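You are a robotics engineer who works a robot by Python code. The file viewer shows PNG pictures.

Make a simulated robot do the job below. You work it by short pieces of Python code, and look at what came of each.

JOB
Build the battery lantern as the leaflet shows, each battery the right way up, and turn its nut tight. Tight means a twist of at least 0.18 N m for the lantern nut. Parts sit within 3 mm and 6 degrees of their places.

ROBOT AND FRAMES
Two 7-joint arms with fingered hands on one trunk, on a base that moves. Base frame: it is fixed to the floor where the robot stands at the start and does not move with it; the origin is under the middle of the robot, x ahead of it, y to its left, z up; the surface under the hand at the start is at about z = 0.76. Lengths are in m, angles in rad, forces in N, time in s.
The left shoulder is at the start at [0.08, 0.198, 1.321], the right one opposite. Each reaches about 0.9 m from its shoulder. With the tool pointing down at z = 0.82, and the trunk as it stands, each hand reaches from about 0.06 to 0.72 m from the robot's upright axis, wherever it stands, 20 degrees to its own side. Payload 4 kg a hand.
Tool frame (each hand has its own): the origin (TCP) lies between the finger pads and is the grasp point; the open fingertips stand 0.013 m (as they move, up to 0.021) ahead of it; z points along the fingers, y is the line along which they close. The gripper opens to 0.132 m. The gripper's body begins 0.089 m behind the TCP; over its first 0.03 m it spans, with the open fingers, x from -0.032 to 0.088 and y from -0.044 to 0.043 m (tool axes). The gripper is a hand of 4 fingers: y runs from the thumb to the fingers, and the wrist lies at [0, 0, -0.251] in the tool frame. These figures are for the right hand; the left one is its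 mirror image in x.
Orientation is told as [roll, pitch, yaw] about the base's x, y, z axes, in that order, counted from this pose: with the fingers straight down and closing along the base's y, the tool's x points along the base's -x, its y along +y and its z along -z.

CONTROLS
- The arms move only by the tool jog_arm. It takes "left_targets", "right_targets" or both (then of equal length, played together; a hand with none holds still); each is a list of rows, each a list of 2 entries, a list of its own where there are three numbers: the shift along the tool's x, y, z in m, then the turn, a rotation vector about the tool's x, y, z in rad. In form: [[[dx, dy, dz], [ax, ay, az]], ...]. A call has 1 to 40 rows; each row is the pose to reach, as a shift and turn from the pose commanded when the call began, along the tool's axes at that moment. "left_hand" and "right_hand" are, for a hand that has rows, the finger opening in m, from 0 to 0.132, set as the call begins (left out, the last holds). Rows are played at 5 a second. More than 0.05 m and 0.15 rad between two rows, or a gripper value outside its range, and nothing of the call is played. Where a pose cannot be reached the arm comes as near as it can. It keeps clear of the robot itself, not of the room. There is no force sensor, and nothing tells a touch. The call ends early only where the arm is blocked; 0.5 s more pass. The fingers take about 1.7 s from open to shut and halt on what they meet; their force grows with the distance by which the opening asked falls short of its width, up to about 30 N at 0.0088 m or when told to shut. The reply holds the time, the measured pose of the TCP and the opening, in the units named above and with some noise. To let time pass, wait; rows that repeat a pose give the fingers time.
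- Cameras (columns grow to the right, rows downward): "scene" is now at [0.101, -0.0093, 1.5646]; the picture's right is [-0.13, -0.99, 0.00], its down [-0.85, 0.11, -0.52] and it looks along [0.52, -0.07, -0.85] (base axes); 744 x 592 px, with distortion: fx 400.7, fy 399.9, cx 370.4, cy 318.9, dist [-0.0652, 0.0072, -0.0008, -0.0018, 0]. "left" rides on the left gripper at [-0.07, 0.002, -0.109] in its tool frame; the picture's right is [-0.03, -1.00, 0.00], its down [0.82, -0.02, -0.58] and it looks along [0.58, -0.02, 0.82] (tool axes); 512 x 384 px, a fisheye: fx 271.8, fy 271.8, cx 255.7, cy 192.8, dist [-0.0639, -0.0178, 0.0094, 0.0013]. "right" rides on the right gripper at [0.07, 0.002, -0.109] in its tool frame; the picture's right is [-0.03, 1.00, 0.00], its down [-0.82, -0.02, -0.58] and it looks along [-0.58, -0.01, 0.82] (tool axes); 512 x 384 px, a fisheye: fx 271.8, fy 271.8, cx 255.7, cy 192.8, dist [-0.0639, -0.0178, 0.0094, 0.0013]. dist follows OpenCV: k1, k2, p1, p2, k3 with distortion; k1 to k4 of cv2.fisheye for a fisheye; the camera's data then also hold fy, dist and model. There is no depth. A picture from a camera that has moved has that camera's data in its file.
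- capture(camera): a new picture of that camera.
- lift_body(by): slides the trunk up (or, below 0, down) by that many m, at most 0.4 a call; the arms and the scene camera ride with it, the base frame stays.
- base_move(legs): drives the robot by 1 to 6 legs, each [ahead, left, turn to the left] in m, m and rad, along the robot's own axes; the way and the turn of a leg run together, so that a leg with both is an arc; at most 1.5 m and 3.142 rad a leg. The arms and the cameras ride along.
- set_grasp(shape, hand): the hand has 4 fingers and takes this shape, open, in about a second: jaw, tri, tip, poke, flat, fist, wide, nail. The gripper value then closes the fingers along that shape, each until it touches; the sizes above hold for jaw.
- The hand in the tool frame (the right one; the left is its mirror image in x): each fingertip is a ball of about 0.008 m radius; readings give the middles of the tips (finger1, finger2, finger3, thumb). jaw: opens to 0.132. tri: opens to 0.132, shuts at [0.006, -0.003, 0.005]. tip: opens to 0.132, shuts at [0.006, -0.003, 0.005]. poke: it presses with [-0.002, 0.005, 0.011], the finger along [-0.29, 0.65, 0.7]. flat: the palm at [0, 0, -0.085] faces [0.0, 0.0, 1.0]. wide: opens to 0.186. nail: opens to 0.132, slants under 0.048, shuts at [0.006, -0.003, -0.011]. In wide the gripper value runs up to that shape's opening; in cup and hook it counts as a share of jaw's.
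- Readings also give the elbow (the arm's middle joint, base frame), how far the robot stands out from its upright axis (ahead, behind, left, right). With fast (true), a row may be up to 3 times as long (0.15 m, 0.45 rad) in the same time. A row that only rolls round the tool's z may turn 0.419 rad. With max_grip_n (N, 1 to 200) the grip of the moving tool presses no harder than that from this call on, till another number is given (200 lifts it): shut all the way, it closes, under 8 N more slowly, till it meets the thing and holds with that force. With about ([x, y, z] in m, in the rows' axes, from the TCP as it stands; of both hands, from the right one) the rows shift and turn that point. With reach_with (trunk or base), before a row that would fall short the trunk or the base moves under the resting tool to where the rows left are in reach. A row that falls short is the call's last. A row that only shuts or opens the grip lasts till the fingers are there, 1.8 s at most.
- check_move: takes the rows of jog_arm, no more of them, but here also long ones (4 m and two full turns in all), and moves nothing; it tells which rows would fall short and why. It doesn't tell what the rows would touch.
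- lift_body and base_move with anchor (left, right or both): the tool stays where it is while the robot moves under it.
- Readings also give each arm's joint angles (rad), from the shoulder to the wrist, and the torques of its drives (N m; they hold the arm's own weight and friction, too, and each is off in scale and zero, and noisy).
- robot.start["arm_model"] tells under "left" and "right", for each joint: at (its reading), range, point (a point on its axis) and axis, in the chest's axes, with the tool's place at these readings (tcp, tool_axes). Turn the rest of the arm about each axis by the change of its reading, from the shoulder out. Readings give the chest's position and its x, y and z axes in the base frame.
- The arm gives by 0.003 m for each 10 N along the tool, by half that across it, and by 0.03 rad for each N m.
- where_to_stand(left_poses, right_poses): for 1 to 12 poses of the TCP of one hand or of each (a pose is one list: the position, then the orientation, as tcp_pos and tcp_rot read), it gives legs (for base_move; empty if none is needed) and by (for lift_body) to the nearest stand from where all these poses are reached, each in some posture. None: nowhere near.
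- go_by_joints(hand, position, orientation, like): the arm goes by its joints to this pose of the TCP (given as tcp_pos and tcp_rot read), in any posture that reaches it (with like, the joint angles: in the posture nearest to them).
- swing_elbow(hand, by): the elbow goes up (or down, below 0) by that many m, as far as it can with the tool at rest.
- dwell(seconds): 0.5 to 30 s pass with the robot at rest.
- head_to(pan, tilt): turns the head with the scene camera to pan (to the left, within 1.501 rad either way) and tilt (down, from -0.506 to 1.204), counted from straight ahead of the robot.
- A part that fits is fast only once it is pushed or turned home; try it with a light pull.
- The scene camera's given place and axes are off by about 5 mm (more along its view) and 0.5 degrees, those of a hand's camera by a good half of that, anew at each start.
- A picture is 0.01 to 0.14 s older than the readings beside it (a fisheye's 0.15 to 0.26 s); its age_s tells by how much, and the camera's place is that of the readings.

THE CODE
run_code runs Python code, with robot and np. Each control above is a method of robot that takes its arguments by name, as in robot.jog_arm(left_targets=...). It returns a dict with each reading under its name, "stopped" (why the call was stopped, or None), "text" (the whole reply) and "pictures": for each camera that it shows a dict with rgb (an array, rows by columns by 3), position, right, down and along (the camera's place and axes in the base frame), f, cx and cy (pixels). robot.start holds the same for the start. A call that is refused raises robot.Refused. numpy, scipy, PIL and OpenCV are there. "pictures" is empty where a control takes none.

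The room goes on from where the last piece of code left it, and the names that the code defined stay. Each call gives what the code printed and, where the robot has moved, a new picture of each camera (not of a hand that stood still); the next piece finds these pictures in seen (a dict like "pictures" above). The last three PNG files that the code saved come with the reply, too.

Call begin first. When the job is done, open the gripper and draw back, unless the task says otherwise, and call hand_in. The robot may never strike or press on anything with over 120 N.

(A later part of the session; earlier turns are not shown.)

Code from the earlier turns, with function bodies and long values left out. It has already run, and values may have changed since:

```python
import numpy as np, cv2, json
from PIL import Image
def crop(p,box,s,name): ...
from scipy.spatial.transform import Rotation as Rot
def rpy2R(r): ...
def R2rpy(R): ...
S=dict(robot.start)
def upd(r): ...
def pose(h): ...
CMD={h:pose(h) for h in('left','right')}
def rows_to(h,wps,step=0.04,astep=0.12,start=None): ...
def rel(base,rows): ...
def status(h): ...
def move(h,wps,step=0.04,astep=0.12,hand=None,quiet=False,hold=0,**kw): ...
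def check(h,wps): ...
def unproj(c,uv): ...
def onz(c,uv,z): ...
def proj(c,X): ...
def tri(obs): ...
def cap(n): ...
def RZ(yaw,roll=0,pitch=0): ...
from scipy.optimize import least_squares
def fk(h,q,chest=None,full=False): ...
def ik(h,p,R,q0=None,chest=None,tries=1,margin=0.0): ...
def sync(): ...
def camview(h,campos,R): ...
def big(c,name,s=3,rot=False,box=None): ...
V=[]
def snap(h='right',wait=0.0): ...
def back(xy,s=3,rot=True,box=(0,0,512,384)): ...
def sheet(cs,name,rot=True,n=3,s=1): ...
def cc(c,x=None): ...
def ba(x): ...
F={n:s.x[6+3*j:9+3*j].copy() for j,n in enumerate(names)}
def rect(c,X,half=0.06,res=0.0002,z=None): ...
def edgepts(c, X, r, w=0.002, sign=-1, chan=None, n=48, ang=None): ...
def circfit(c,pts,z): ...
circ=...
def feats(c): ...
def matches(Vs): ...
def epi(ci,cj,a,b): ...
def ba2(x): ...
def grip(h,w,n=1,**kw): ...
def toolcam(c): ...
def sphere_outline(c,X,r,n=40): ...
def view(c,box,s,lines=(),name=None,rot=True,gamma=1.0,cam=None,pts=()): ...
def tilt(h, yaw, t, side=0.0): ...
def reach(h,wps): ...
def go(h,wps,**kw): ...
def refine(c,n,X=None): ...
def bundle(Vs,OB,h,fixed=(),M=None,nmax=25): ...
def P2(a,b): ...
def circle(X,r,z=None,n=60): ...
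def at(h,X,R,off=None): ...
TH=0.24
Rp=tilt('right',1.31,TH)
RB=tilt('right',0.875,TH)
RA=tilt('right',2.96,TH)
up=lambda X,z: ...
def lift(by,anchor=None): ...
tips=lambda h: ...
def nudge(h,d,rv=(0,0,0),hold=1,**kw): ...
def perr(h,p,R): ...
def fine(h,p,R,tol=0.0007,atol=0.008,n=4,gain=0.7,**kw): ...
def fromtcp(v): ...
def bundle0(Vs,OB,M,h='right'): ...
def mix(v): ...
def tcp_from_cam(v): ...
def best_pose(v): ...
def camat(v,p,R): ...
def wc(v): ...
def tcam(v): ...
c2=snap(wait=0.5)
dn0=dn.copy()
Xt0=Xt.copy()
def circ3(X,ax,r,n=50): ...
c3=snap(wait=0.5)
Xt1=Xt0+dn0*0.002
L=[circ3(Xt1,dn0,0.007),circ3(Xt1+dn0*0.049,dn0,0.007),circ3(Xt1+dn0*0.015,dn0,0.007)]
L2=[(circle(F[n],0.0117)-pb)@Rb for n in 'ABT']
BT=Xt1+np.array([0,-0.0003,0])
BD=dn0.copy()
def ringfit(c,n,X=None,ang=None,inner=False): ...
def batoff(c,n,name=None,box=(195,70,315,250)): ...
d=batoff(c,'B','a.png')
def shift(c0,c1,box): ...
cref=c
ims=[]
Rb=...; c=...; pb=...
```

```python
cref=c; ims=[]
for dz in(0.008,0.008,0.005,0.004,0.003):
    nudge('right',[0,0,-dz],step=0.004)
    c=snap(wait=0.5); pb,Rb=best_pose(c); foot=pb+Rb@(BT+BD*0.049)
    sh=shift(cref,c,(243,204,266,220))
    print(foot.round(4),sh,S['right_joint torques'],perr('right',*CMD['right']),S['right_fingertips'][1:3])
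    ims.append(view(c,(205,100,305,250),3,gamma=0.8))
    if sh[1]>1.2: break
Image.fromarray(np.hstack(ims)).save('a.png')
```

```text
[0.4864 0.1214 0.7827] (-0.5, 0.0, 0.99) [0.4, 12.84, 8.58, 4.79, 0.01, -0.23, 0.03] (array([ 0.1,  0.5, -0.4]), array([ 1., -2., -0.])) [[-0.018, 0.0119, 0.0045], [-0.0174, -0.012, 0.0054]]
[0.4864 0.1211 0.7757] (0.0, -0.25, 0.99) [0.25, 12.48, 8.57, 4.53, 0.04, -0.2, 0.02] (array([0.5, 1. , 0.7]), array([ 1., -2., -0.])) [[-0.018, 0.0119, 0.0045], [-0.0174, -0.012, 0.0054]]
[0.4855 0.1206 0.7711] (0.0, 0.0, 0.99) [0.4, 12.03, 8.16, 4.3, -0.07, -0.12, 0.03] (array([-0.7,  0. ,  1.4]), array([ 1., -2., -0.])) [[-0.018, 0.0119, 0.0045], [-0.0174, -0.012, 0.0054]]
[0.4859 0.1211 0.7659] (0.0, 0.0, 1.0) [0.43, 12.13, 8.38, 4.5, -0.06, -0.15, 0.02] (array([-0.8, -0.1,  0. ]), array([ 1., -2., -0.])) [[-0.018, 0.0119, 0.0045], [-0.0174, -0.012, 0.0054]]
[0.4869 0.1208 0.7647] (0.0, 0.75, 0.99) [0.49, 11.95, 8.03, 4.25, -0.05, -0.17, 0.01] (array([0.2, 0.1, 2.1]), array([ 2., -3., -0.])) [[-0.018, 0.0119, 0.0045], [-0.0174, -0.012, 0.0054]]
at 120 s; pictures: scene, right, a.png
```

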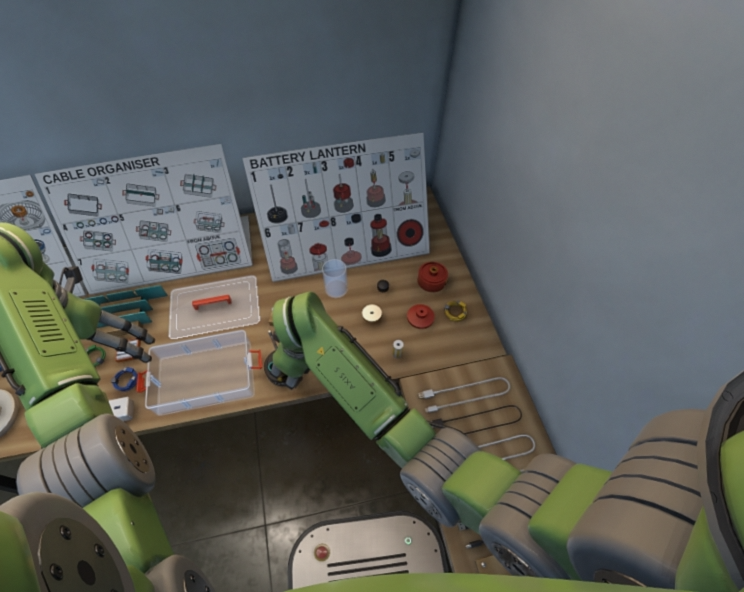

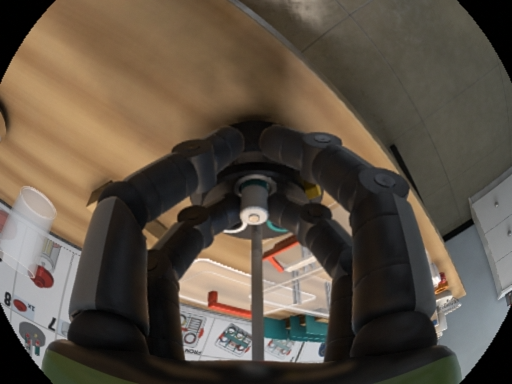

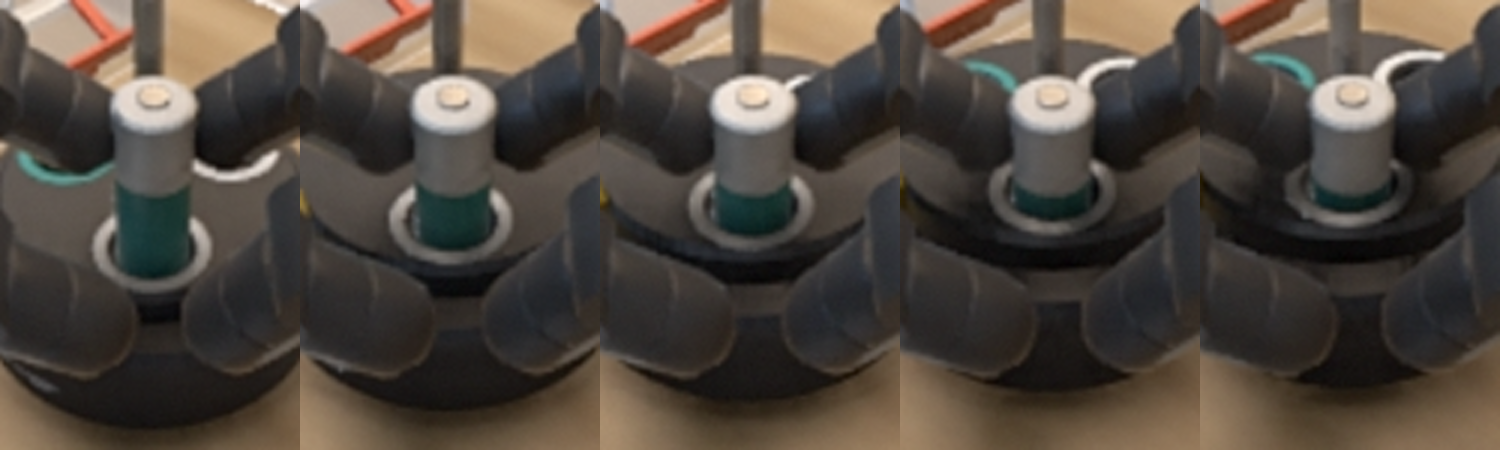

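```python
grip('right',0.028,3)
nudge('right',[-0.004,-0.005,0.03],step=0.01)
c=snap(wait=0.5); i1=view(c,(185,100,325,250),5,gamma=0.8,name='a.png')
go('right',[at('right',up(F['B'],0.89)+[0.02,-0.06,0],RB),at('right',up(F['b2'],0.88)+[0,-0.02,0],Rp)])
lift(-0.05,'right')
print(check('right',[at('right',up(F['b2'],0.88),Rp),at('right',up(F['b2'],0.803),Rp),at('right',up(F['b2'],0.88),Rp),at('right',up(F['b2'],0.88)+[-0.04,-0.04,0],tilt('right',2.2,TH)),at('right',up(F['A'],0.87)+[0.02,-0.01,0],RA),at('right',up(F['A'],0.807),RA)]))
```

```text
grip right 0.028 -> 0.0279 [[0.0179, 0.0215, 0.005], [-0.0179, 0.0208, 0.0054], [-0.0181, -0.0217, 0.0051], [0.0182, -0.0216, 0.0057]] None
right pos [0.6172 0.0771 0.8806] rot [ 0.008 -0.237  1.312] w 0.0281 q [-0.391, 0.672, 0.185, 0.871, 2.709, 1.934, 0.038] t 124.9
   err mm [0.9 0.6 1. ] ang 0.009
lift None [0.0034, 0.0015, 1.279] [-0.688, 0.152]
left pos [0.47   0.4207 0.9118] rot [-0.001  0.002 -0.002] w 0.1321 q [0.52, -0.155, 1.468, 0.571, 2.227, 2.407, -3.005] t 126.3
right pos [0.617  0.0772 0.8818] rot [ 0.003 -0.241  1.31 ] w 0.0281 q [-0.391, 0.674, 0.232, 0.958, 2.608, 2.121, -0.035] t 126.3
every row is in reach
right fingertips at the last pose, as now bent (base frame): [[0.55, 0.104, 0.796], [0.516, 0.111, 0.805], [0.524, 0.154, 0.804], [0.558, 0.148, 0.796]]
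at 126 s; pictures: scene, right, left, a.png
```

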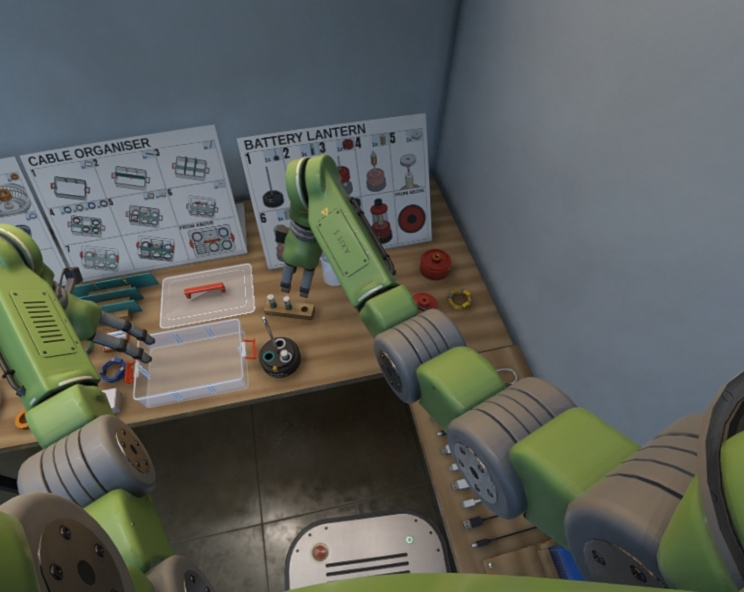

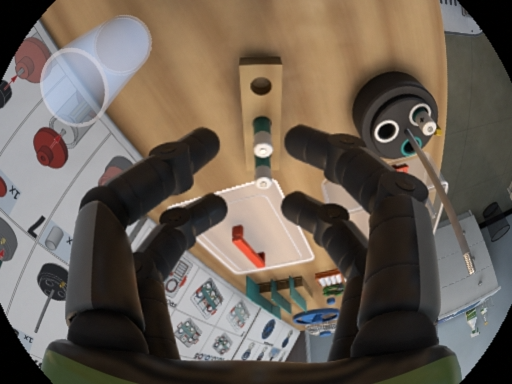

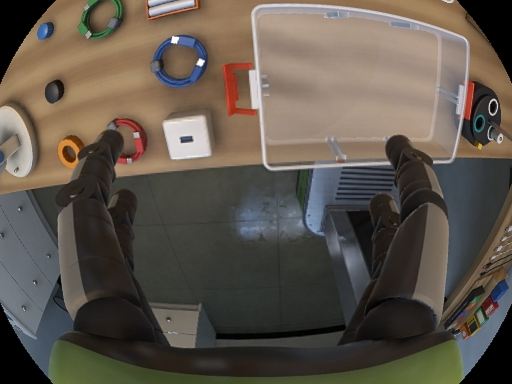

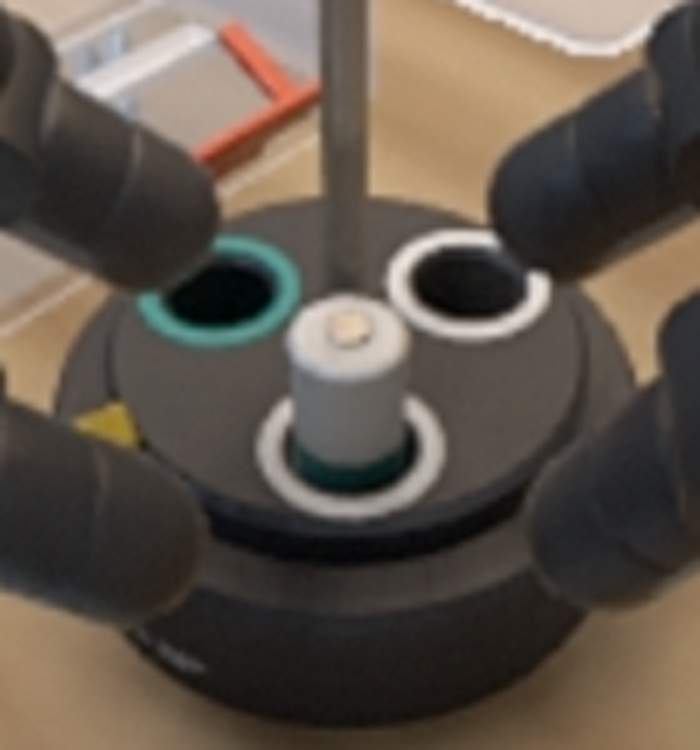

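```python
def pickbat(n,R,zp=0.8035):
    fine('right',*at('right',up(F[n],0.835),R),n=1)
    c=snap(wait=0.5); o=refine(wc(c),n); print(o,F[n])
    X=(o[0]+F[n])/2
    fine('right',*at('right',up(X,zp),R),step=0.01,n=2)
    for it in range(3):
        c=snap(wait=0.5); pb,Rb=best_pose(c); o=refine(wc(c),n)
        Xt=Rb.T@(o[0]-pb); dn=Rb.T@np.array([0,0,-1.]); a=Xt+dn*(0.005-Xt[2])/dn[2]
        print('top in tool',Xt.round(4),'axis at tip z',a.round(4),o[1:])
        e=a-np.array([-0.018,0,0.005]); 
        if np.linalg.norm(e)<0.001: break
        ew=Rb@e; nudge('right',[ew[0],ew[1],0])
    return c,Xt,dn
c,Xt0,dn0=pickbat('b2',Rp)
grip('right',0.016,2); grip('right',0.007,3)
c1=snap(wait=0.5)
p,R=CMD['right']
go('right',[(p+[0,0,0.02],R)],step=0.005)
go('right',[(p+[0,0,0.075],R)],step=0.015)
c2=snap(wait=0.5); print(S['right_width'],S['right_fingertips'])
L=[circ3(Xt0,dn0,0.007),circ3(Xt0+dn0*0.049,dn0,0.007),circ3(Xt0+dn0*0.015,dn0,0.007)]
Image.fromarray(np.hstack([view(c,(215,110,295,250),6,L,gamma=0.8,cam=tcam(c)) for c in(c,c1,c2)])).save('a.png')
```

```text
right fine err [-0.8 -1.3 -0.2] [0. 0. 1.] q [-0.426, 0.719, 0.124, 0.88, 2.712, 1.906, 0.086] n 0
(array([0.62075203, 0.11535706, 0.81116412]), np.float64(0.006874516752636526), np.float64(0.00026570112774927093), 48) [0.62107379 0.11426244 0.81116412]
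right fine err [-0.1 -0.8 -0.1] [0. 0. 1.] q [-0.428, 0.752, 0.059, 0.813, 2.777, 1.77, 0.134] n 1
top in tool [-0.0204 -0.0002 -0.0043] axis at tip z [-0.0182 -0.0002  0.005 ] (np.float64(0.006947773790091942), np.float64(0.00027891113283869855), 48)
grip right 0.016 -> 0.0153 [[0.0185, 0.0146, 0.0055], [-0.0186, 0.0163, 0.0049], [-0.0172, -0.016, 0.0056], [0.018, -0.0149, 0.0049]] None
grip right 0.007 -> 0.0097 [[0.0176, 0.0036, 0.0015], [-0.0178, 0.0113, 0.0053], [-0.0182, -0.0118, 0.0053], [0.0177, -0.0063, 0.0031]] None
right pos [0.6157 0.0961 0.8233] rot [ 0.    -0.24   1.311] w 0.0092 q [-0.428, 0.731, 0.103, 0.855, 2.735, 1.857, 0.105] t 135.6
   err mm [-0.5 -0.9  0.2] ang 0.001
right pos [0.616  0.0975 0.878 ] rot [-0.003 -0.239  1.313] w 0.0079 q [-0.429, 0.705, 0.211, 0.922, 2.627, 2.066, 0.024] t 136.9
   err mm [-0.2  0.5 -0.1] ang 0.004
0.0084 [[0.0182, 0.0116, 0.0058], [-0.0173, 0.0129, 0.0047], [-0.0184, -0.0124, 0.0046], [0.0183, -0.0112, 0.0053]]
at 137 s; pictures: scene, right, a.png
```

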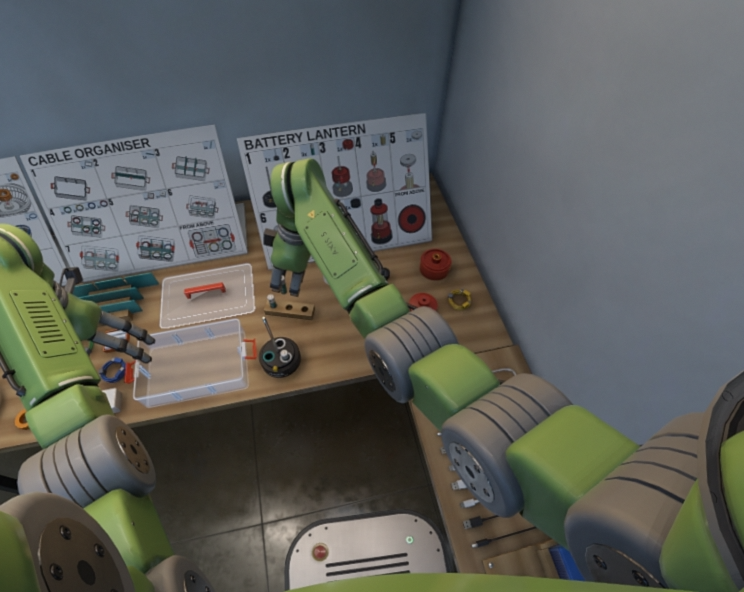

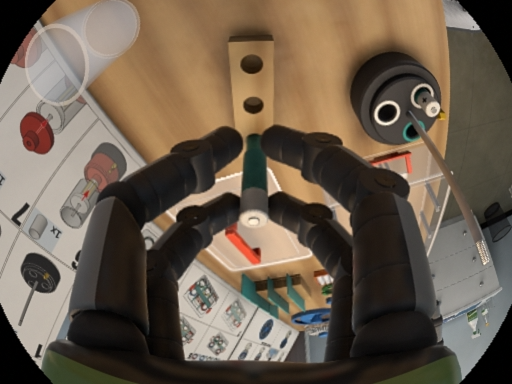

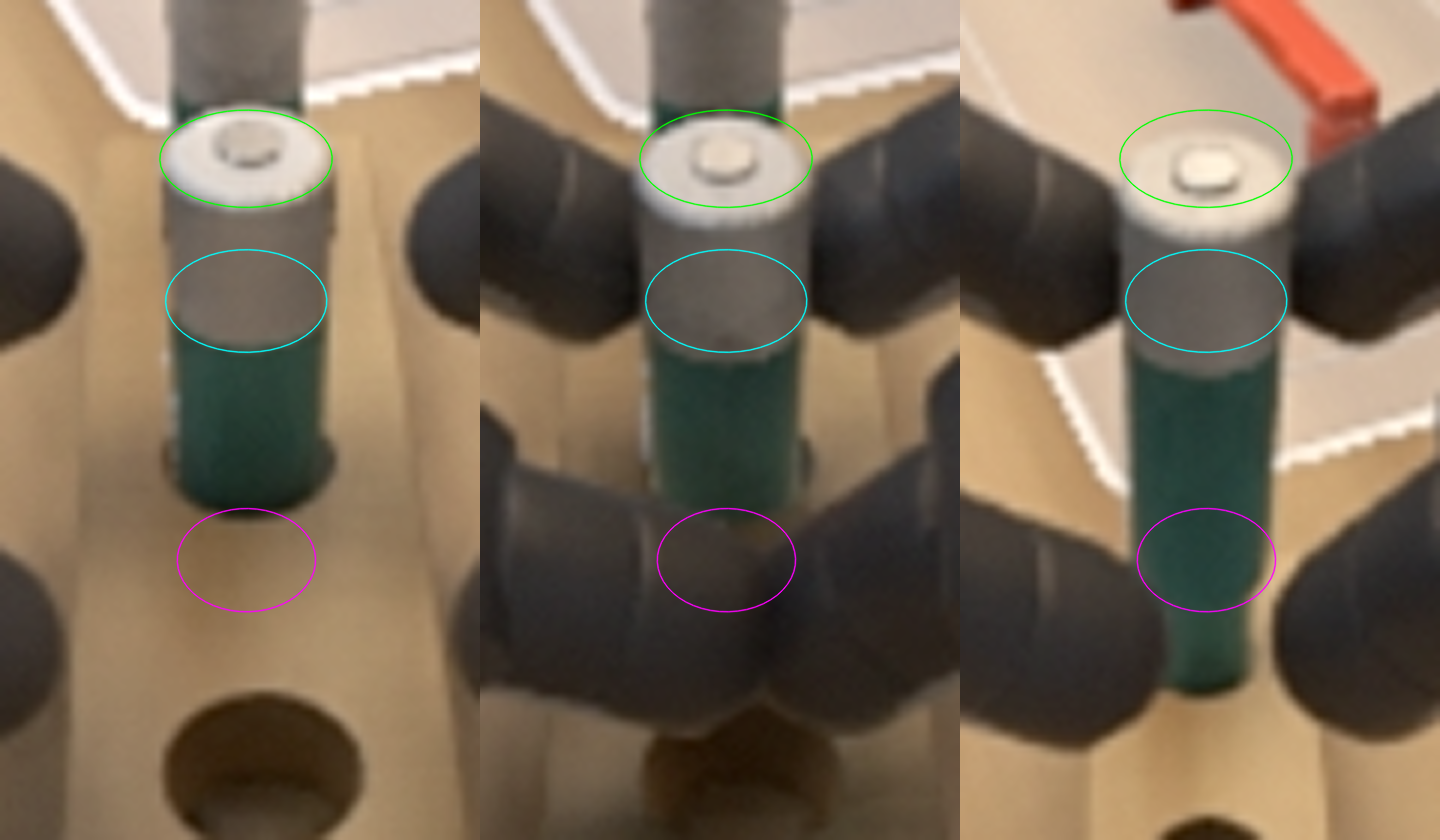

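```python
go('right',[at('right',np.array([0.585,0.10,0.88]),tilt('right',2.2,TH)),at('right',np.array([0.56,0.125,0.88]),RA)])
c2=snap(wait=0.5)
go('right',[at('right',up(F['A'],0.868),RA)],step=0.015)
c3=snap(wait=0.5); print(S['right_width'],S['right_fingertips'])
BT=Xt0+dn0*0.0026; BD=dn0.copy()
L=[circ3(BT,BD,0.007),circ3(BT+BD*0.049,BD,0.007),circ3(BT+BD*0.0145,BD,0.007)]
d=batoff(c3,'A','b.png'); print(d)
Image.fromarray(np.hstack([view(c,(205,90,305,250),6,L,gamma=0.7,cam=tcam(c)) for c in(c2,c3)])).save('a.png')
```

```text
right hand would fall short: row 2 (row 2: the arm is stretched; short by 0.006 m and 0.105 rad; the last pose is in reach with the trunk moved by -0.05 m; with reach_with the robot looks for a place from which the rows are in reach)
Traceback (most recent call last):
  File "code37", line 2, in <module>
    go('right',[at('right',np.array([0.585,0.10,0.88]),tilt('right',2.2,TH)),at('right',np.array([0.56,0.125,0.88]),RA)])
    ~~^^^^^^^^^^^^^^^^^^^^^^^^^^^^^^^^^^^^^^^^^^^^^^^^^^^^^^^^^^^^^^^^^^^^^^^^^^^^^^^^^^^^^^^^^^^^^^^^^^^^^^^^^^^^^^^^^^^
  File "code18", line 12, in go
    raise RuntimeError('out of reach')
RuntimeError: out of reach
at 137 s; pictures: scene
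```

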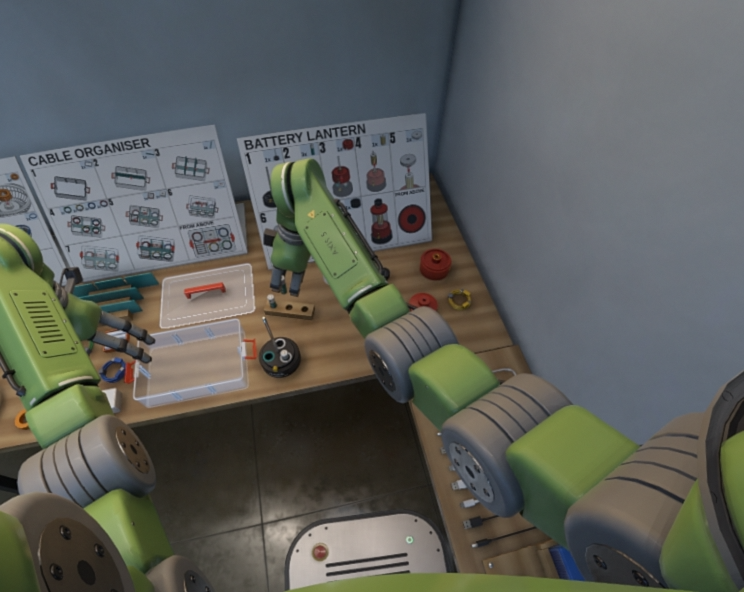

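```python
go('right',[at('right',np.array([0.575,0.085,0.88]),tilt('right',2.2,TH)),at('right',np.array([0.535,0.122,0.875]),RA)])
c2=snap(wait=0.5)
go('right',[at('right',up(F['A'],0.868),RA)],step=0.015)
c3=snap(wait=0.5); print(S['right_width'],S['right_fingertips'])
BT=Xt0+dn0*0.0026; BD=dn0.copy()
L=[circ3(BT,BD,0.007),circ3(BT+BD*0.049,BD,0.007),circ3(BT+BD*0.0145,BD,0.007)]
d=batoff(c3,'A','b.png'); print(d)
Image.fromarray(np.hstack([view(c,(205,90,305,250),6,L,gamma=0.7,cam=tcam(c)) for c in(c2,c3)])).save('a.png')
```

```text
right pos [0.552  0.1187 0.8731] rot [ 0.004 -0.235  2.957] w 0.0079 q [-0.525, 0.934, 0.22, 0.452, 2.496, 2.234, -1.642] t 141.1
   err mm [-1.1  0.  -1.5] ang 0.007
right pos [0.5386 0.1302 0.866 ] rot [ 0.004 -0.233  2.956] w 0.0079 q [-0.553, 0.866, 0.265, 0.494, 2.485, 2.257, -1.625] t 142.5
   err mm [ 0.7  0.7 -1.6] ang 0.009
0.0084 [[0.0182, 0.0116, 0.0058], [-0.0181, 0.0118, 0.0049], [-0.0184, -0.0116, 0.0049], [0.0183, -0.0112, 0.0053]]
ring (array([0.51786653, 0.13140421, 0.79700059]), np.float64(0.00011879075664400669), 35) (array([0.51788498, 0.13160885, 0.79700059]), np.float64(0.00012033389115032739), 35) foot [0.5205 0.1328 0.824 ] axis [ 0.005 -0.006 -1.   ]
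[-0.00262549 -0.00130646 -0.0270136 ]
at 143 s; pictures: scene, right, b.png, a.png
```

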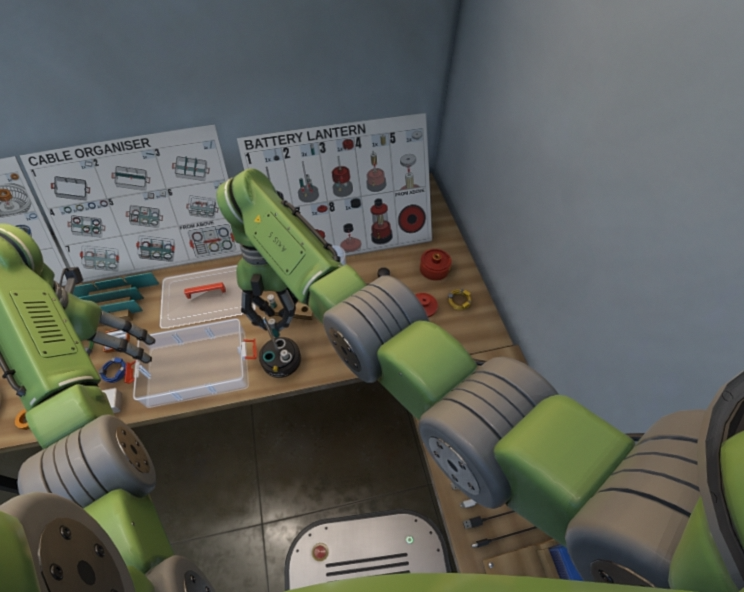

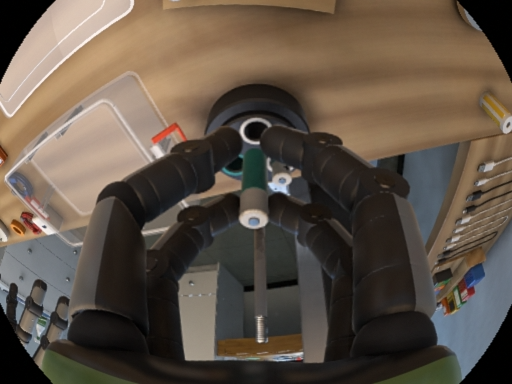

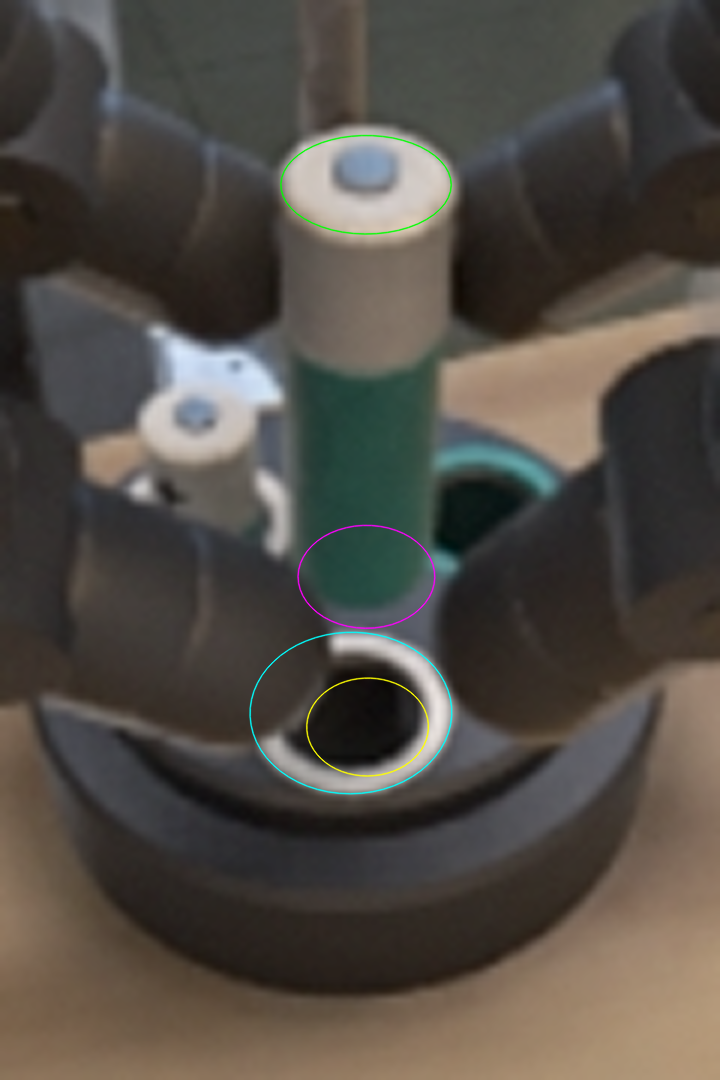

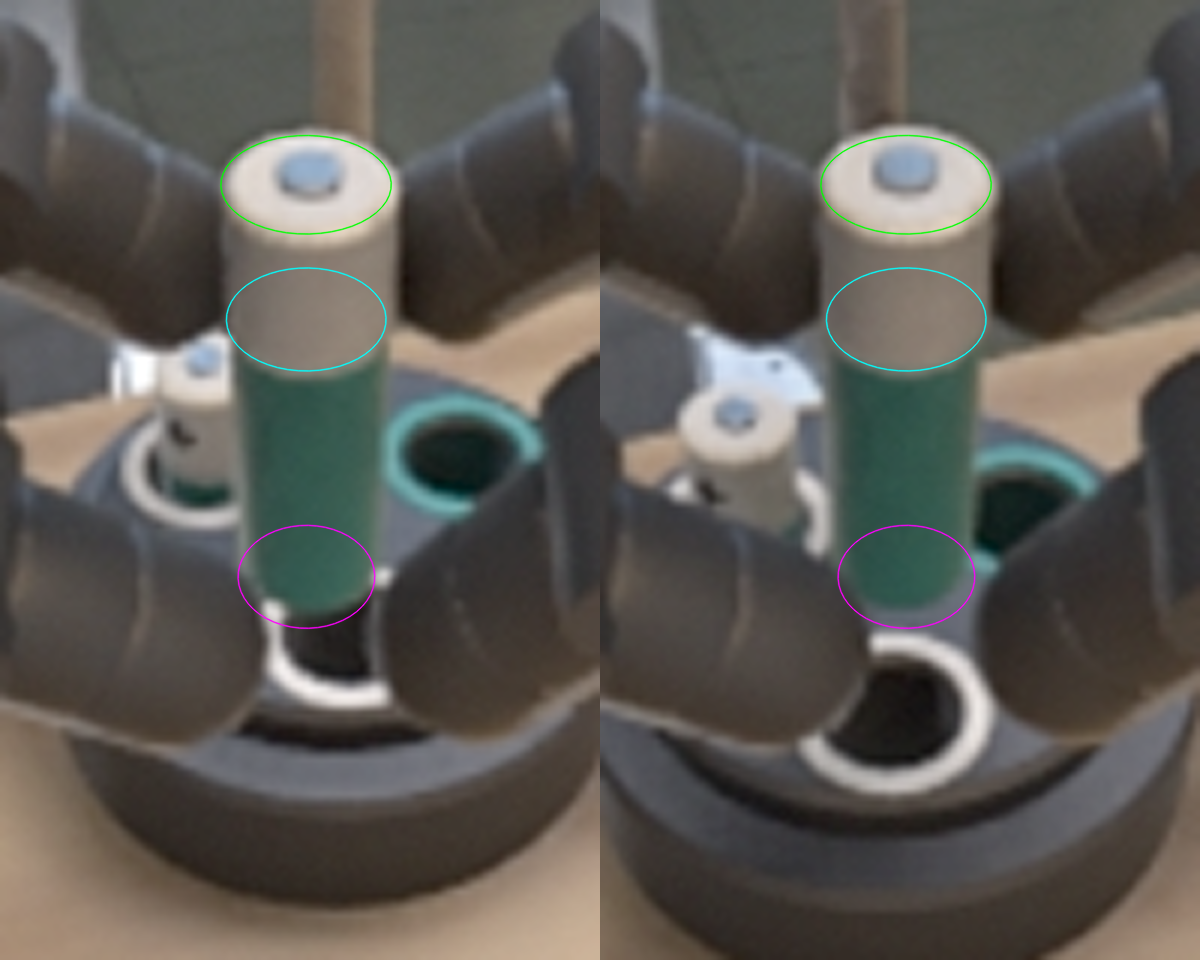

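```python
BT=BT+np.array([0.0008,0,-0.0003]); BD=Rot.from_rotvec([0,-0.058,0]).apply(BD); print(BD)
d=batoff(c3,'A','a.png',box=(205,90,305,250)); print(d)
nudge('right',[d[0],d[1],d[2]+0.014],step=0.01)
c=snap(wait=0.5); d=batoff(c,'A','b.png',box=(205,90,305,250)); print(d)
```

```text
[0.18163832 0.00138195 0.98336443]
ring (array([0.51786653, 0.13140421, 0.79700059]), np.float64(0.00011879075664400669), 35) (array([0.51788498, 0.13160885, 0.79700059]), np.float64(0.00012033389115032739), 35) foot [0.5185 0.1332 0.8242] axis [-0.052  0.004 -0.999]
[-0.00066633 -0.00167232 -0.02718466]
ring (array([0.51752813, 0.13106806, 0.79700059]), np.float64(0.00015744950260847788), 17) (array([0.51767384, 0.13115131, 0.79700059]), np.float64(0.00018452308537715133), 20) foot [0.5174 0.1309 0.8108] axis [-0.052  0.005 -0.999]
[ 0.00020256  0.00018369 -0.01377892]
at 144 s; pictures: scene, right, a.png, b.png
```

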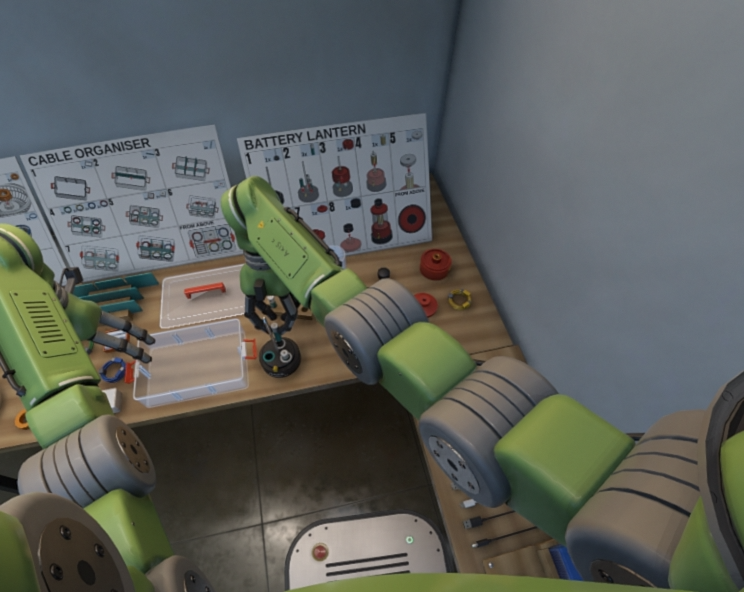

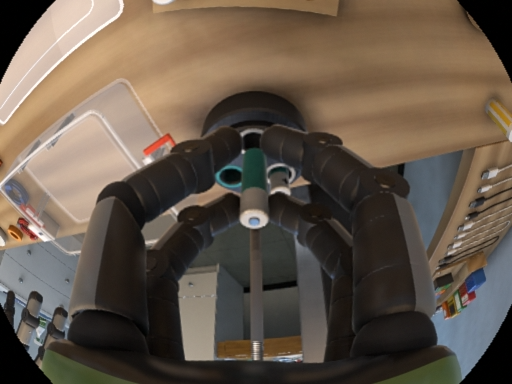

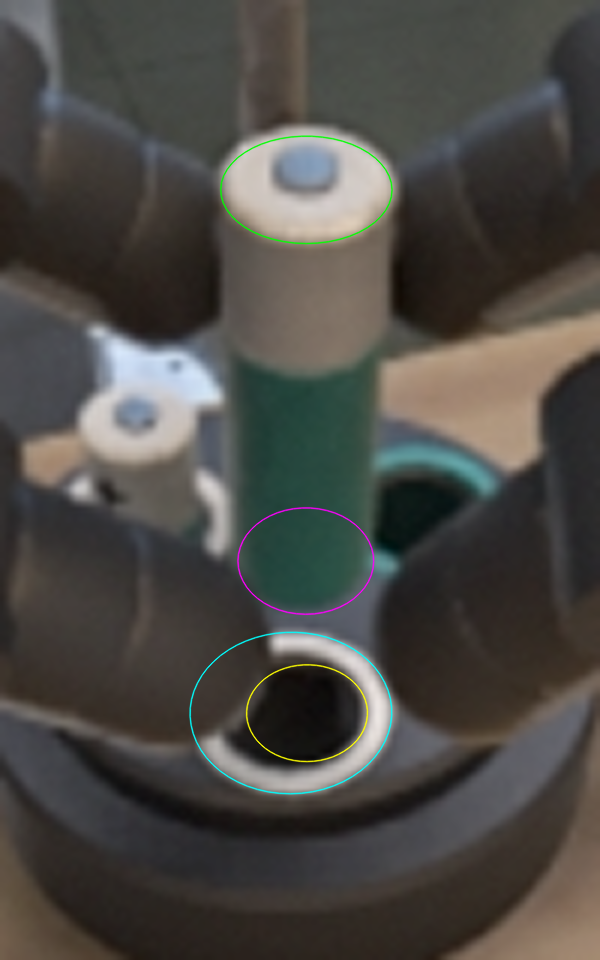

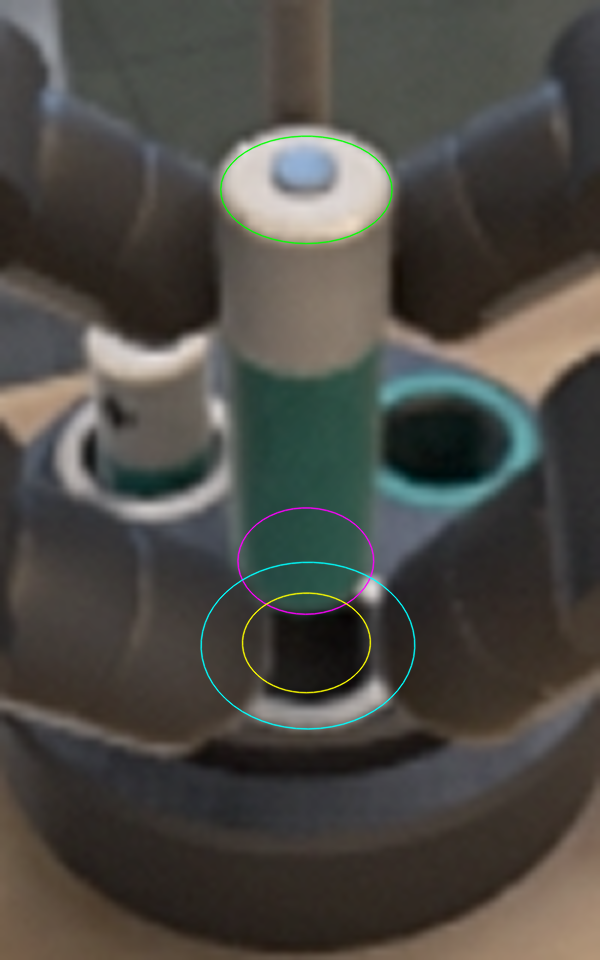

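```python
def lower_bat(h,steps,box,vb=(205,100,305,250),thr=1.5):
    cref=V[-1]; ims=[]
    for d in steps:
        nudge(h,d,step=0.003)
        c=snap(h,wait=0.5); pb,Rb=best_pose(c); foot=pb+Rb@(BT+BD*0.049)
        sh=shift(cref,c,box)
        print(foot.round(4),sh,S[h+'_joint torques'],perr(h,*CMD[h]))
        ims.append(view(c,vb,3,gamma=0.8))
        if sh[1]>thr: break
    Image.fromarray(np.hstack(ims)).save('a.png')
lower_bat('right',[(0,0,-0.010),(0,0,-0.005),(-0.0004,0,-0.005),(-0.0008,0,-0.006),(-0.0008,0,-0.008)],(243,208,266,224))
```

```text
[0.5183 0.131  0.8011] (0.75, -0.25, 0.98) [0.24, 21.38, 10.3, 4.38, 0.29, 0.08, 0.05] (array([ 0.9, -0.3, -0.8]), array([-5., -6., -3.]))
[0.5175 0.1316 0.796 ] (-0.75, -0.25, 0.99) [0.17, 21.12, 10.39, 4.47, 0.24, 0.16, 0.04] (array([-0.1,  1.2, -0.8]), array([-5., -4., -3.]))
[0.5169 0.132  0.7928] (0.25, 1.5, 0.96) [0.4, 19.31, 9.11, 3.97, -0.1, -0.34, 0.03] (array([-0.6,  0.6,  1. ]), array([-3., -5., -4.]))
[0.5156 0.1309 0.7846] (0.25, 1.0, 0.48) [0.26, 20.64, 10.38, 4.43, 0.21, 0.15, 0.02] (array([-0.6,  0.9, -1.3]), array([-5., -4., -3.]))
[0.5164 0.132  0.7768] (1.5, 1.75, 0.65) [0.2, 21.05, 10.08, 4.39, 0.27, 0.12, 0.02] (array([ 0.1,  1.2, -0.3]), array([-5., -4., -3.]))
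at 152 s; pictures: scene, right, a.png
```

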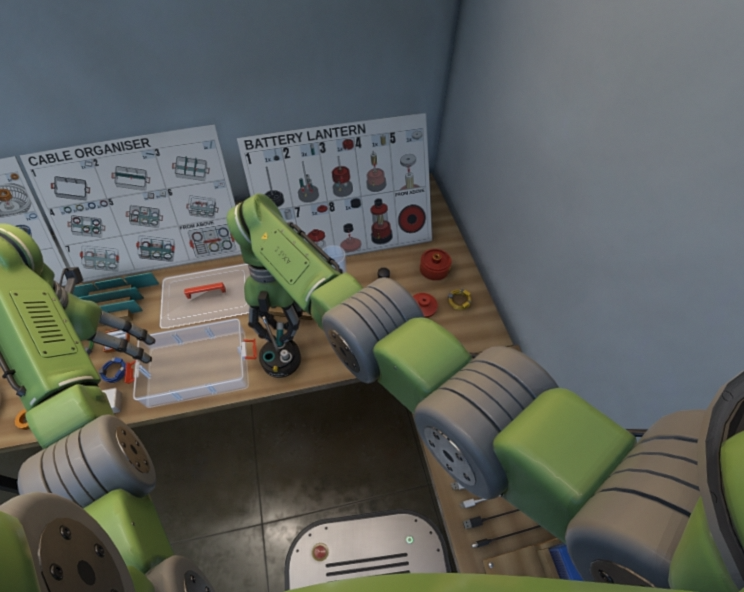

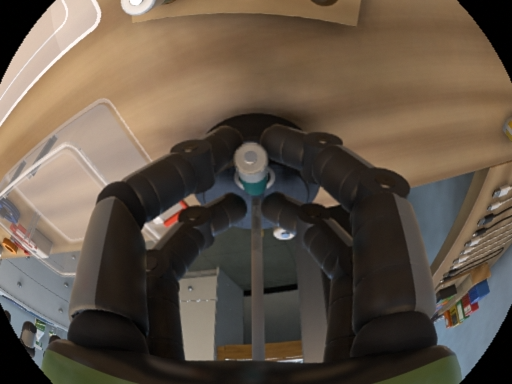

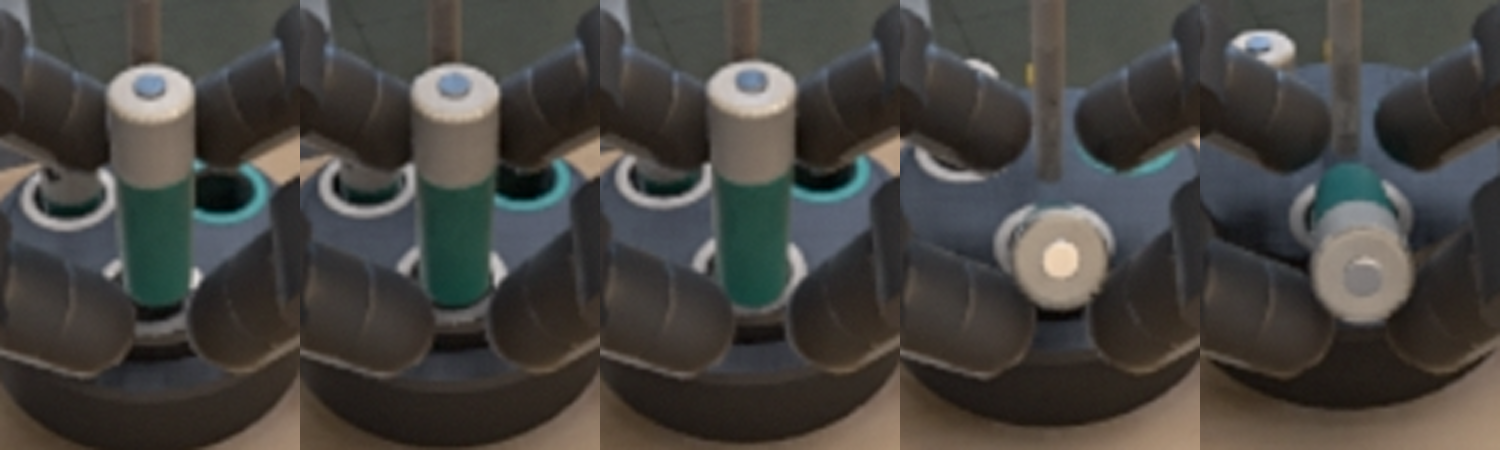

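```python
c=snap(wait=1.0); sc=snap('scene')
view(c,(195,110,315,250),8,name='a.png',gamma=0.7)
crop(sc,(245,300,320,385),12,'b.png')
print(S['right_fingertips'],S['right_width'],S['right_joint torques'])
i=[view(v,(215,125,295,200),8,gamma=0.6) for v in V[-7:-3]]
Image.fromarray(np.vstack([np.hstack(i[:2]),np.hstack(i[2:])])).save('c.png')
```

```text
[[0.018, 0.0116, 0.0057], [-0.0181, 0.0113, 0.0053], [-0.0178, -0.0116, 0.0053], [0.0176, -0.0115, 0.0051]] 0.008 [0.22, 21.25, 10.12, 4.38, 0.26, 0.07, 0.03]
at 153 s; pictures: scene, a.png, b.png, c.png
```

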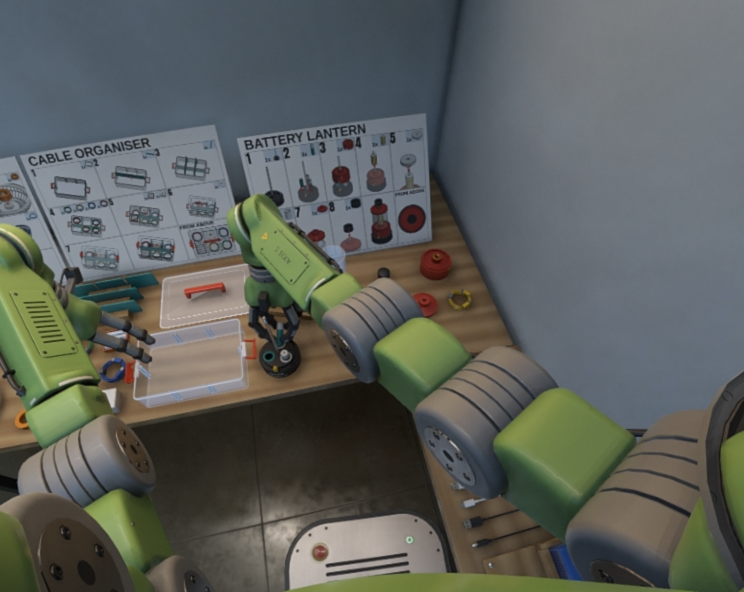

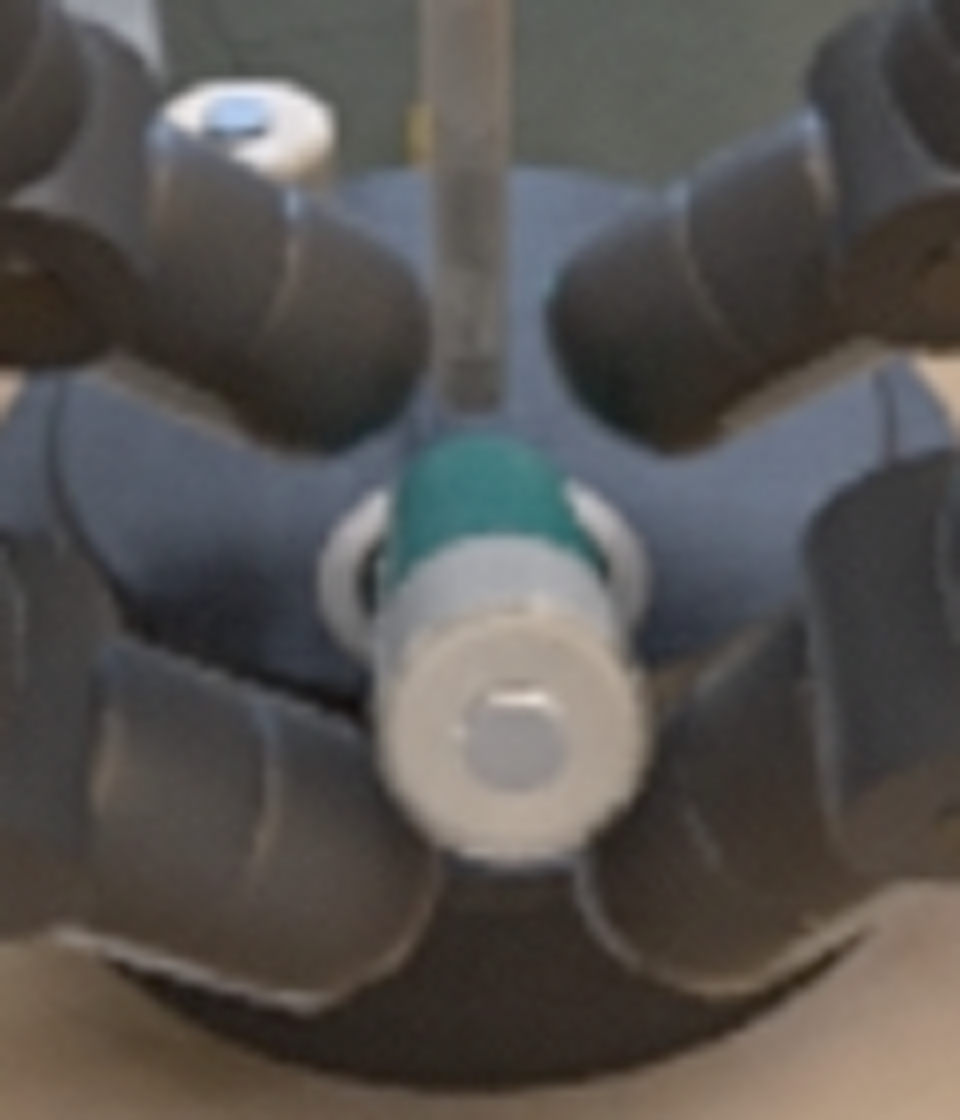

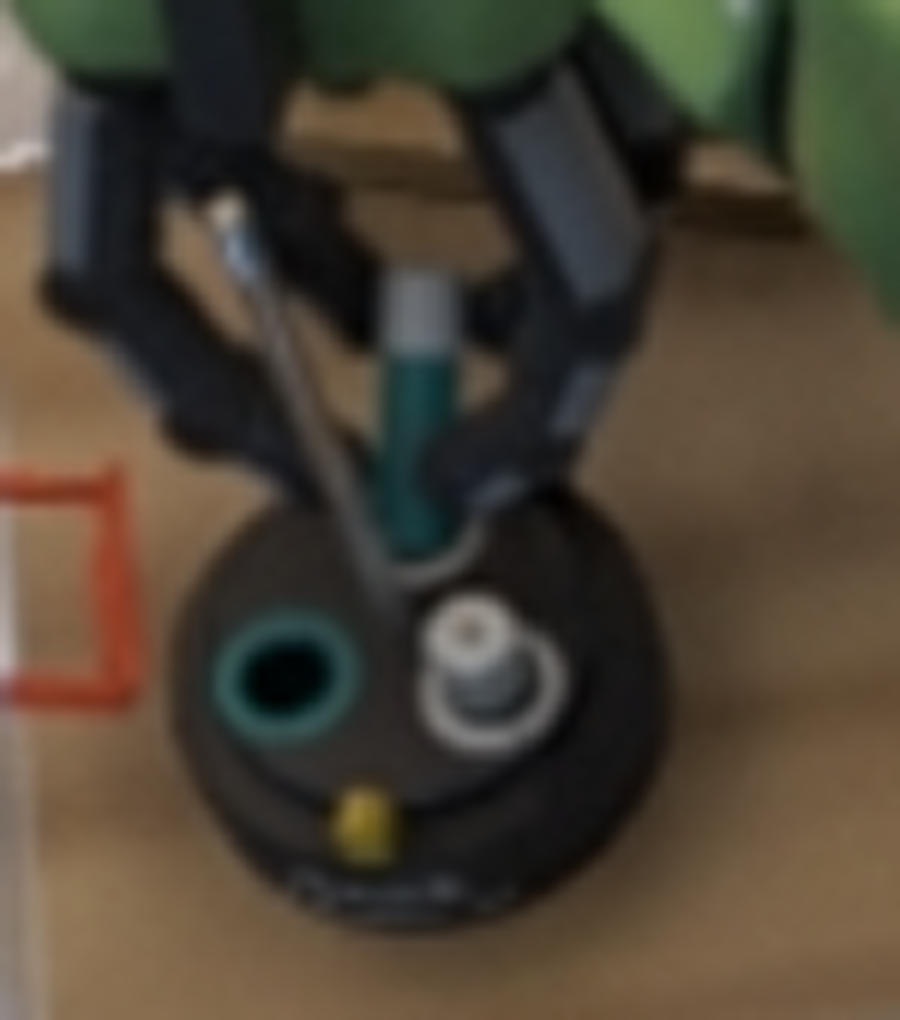

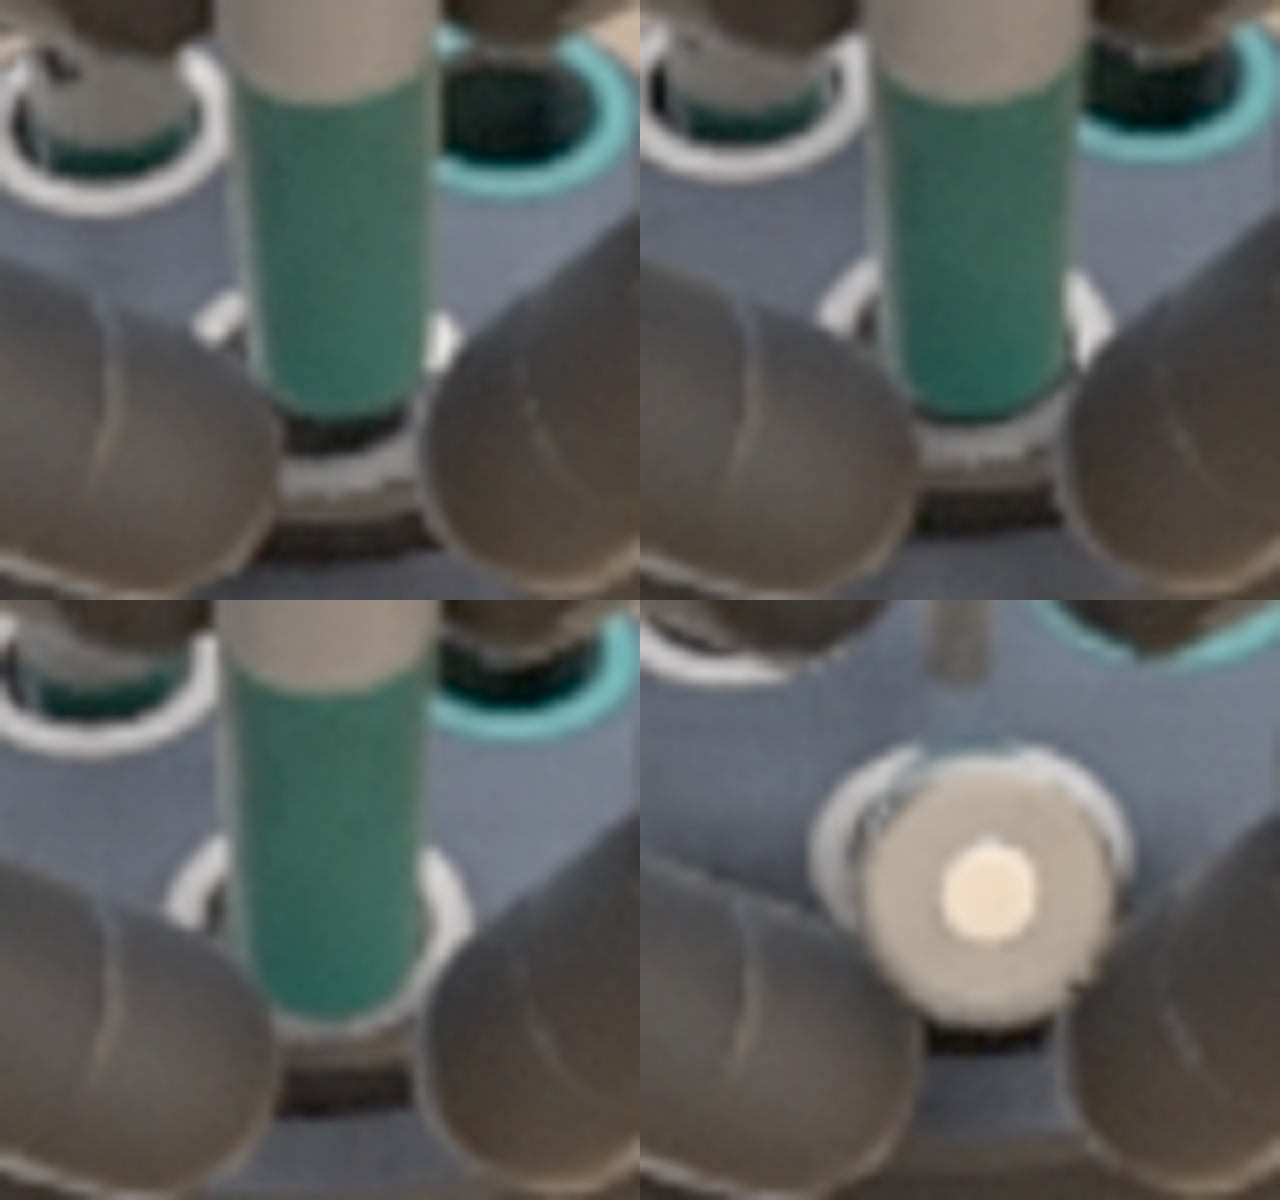

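```python
c=[v for v in V if v['hand']=='right'][-1]; w=wc(c); pb,Rb=best_pose(c)
bx=(195,110,315,250)
def ray(w,xy,s,bx): return unproj(w,back(xy,s,True,bx))[0]
Ao=ringfit(w,'A',np.array([0.5176,0.1312,0.797])); print(Ao)
top=w['position']+ray(w,(513,735),8,bx)*0.116
dfoot=ray(w,(485,523),8,bx)
ts=np.linspace(0.14,0.19,200); Ls=np.linalg.norm(w['position']+np.outer(ts,dfoot)-top,axis=1); foot=w['position']+dfoot*ts[np.abs(Ls-0.049).argmin()]
ax=(top-foot)/0.049; print(top,foot,ax,np.degrees(np.arccos(ax[2])))
tp=[pb+Rb@np.array(x) for x in S['right_fingertips']]; N=(tp[0]+tp[3])/2; Fp=(tp[1]+tp[2])/2
print('near',N,'far',Fp,'s',(N-foot)@ax,'dist',[np.linalg.norm(np.cross(t-foot,ax)) for t in tp])
view(c,bx,7,[circ3(top,ax,0.0071),circ3(foot,ax,0.0071),circ3(top-ax*0.0147,ax,0.0071),circle(Ao[0],0.0117),circle(Ao[0],0.0085)],'a.png',gamma=0.7,cam=w);
print('rod base',onz(w,back((470,400),8,True,bx),0.797))
```

```text
(array([0.51839224, 0.13135764, 0.797     ]), np.float64(0.00022437263822408602), 32)
[0.54998439 0.12629964 0.81680917] [0.50806339 0.13374259 0.79250904] [ 0.85553067 -0.15189688  0.4959209 ] 60.26950600134718
near [0.55242135 0.12527112 0.80993506] far [0.51830212 0.13183011 0.81835945] s 0.047878308352625146 dist [np.float64(0.01429061788171693), np.float64(0.020944064490825757), np.float64(0.020546049608039768), np.float64(0.012997732570257063)]
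rod base [0.49900949 0.13456198 0.797     ]
at 153 s; pictures: a.png
```

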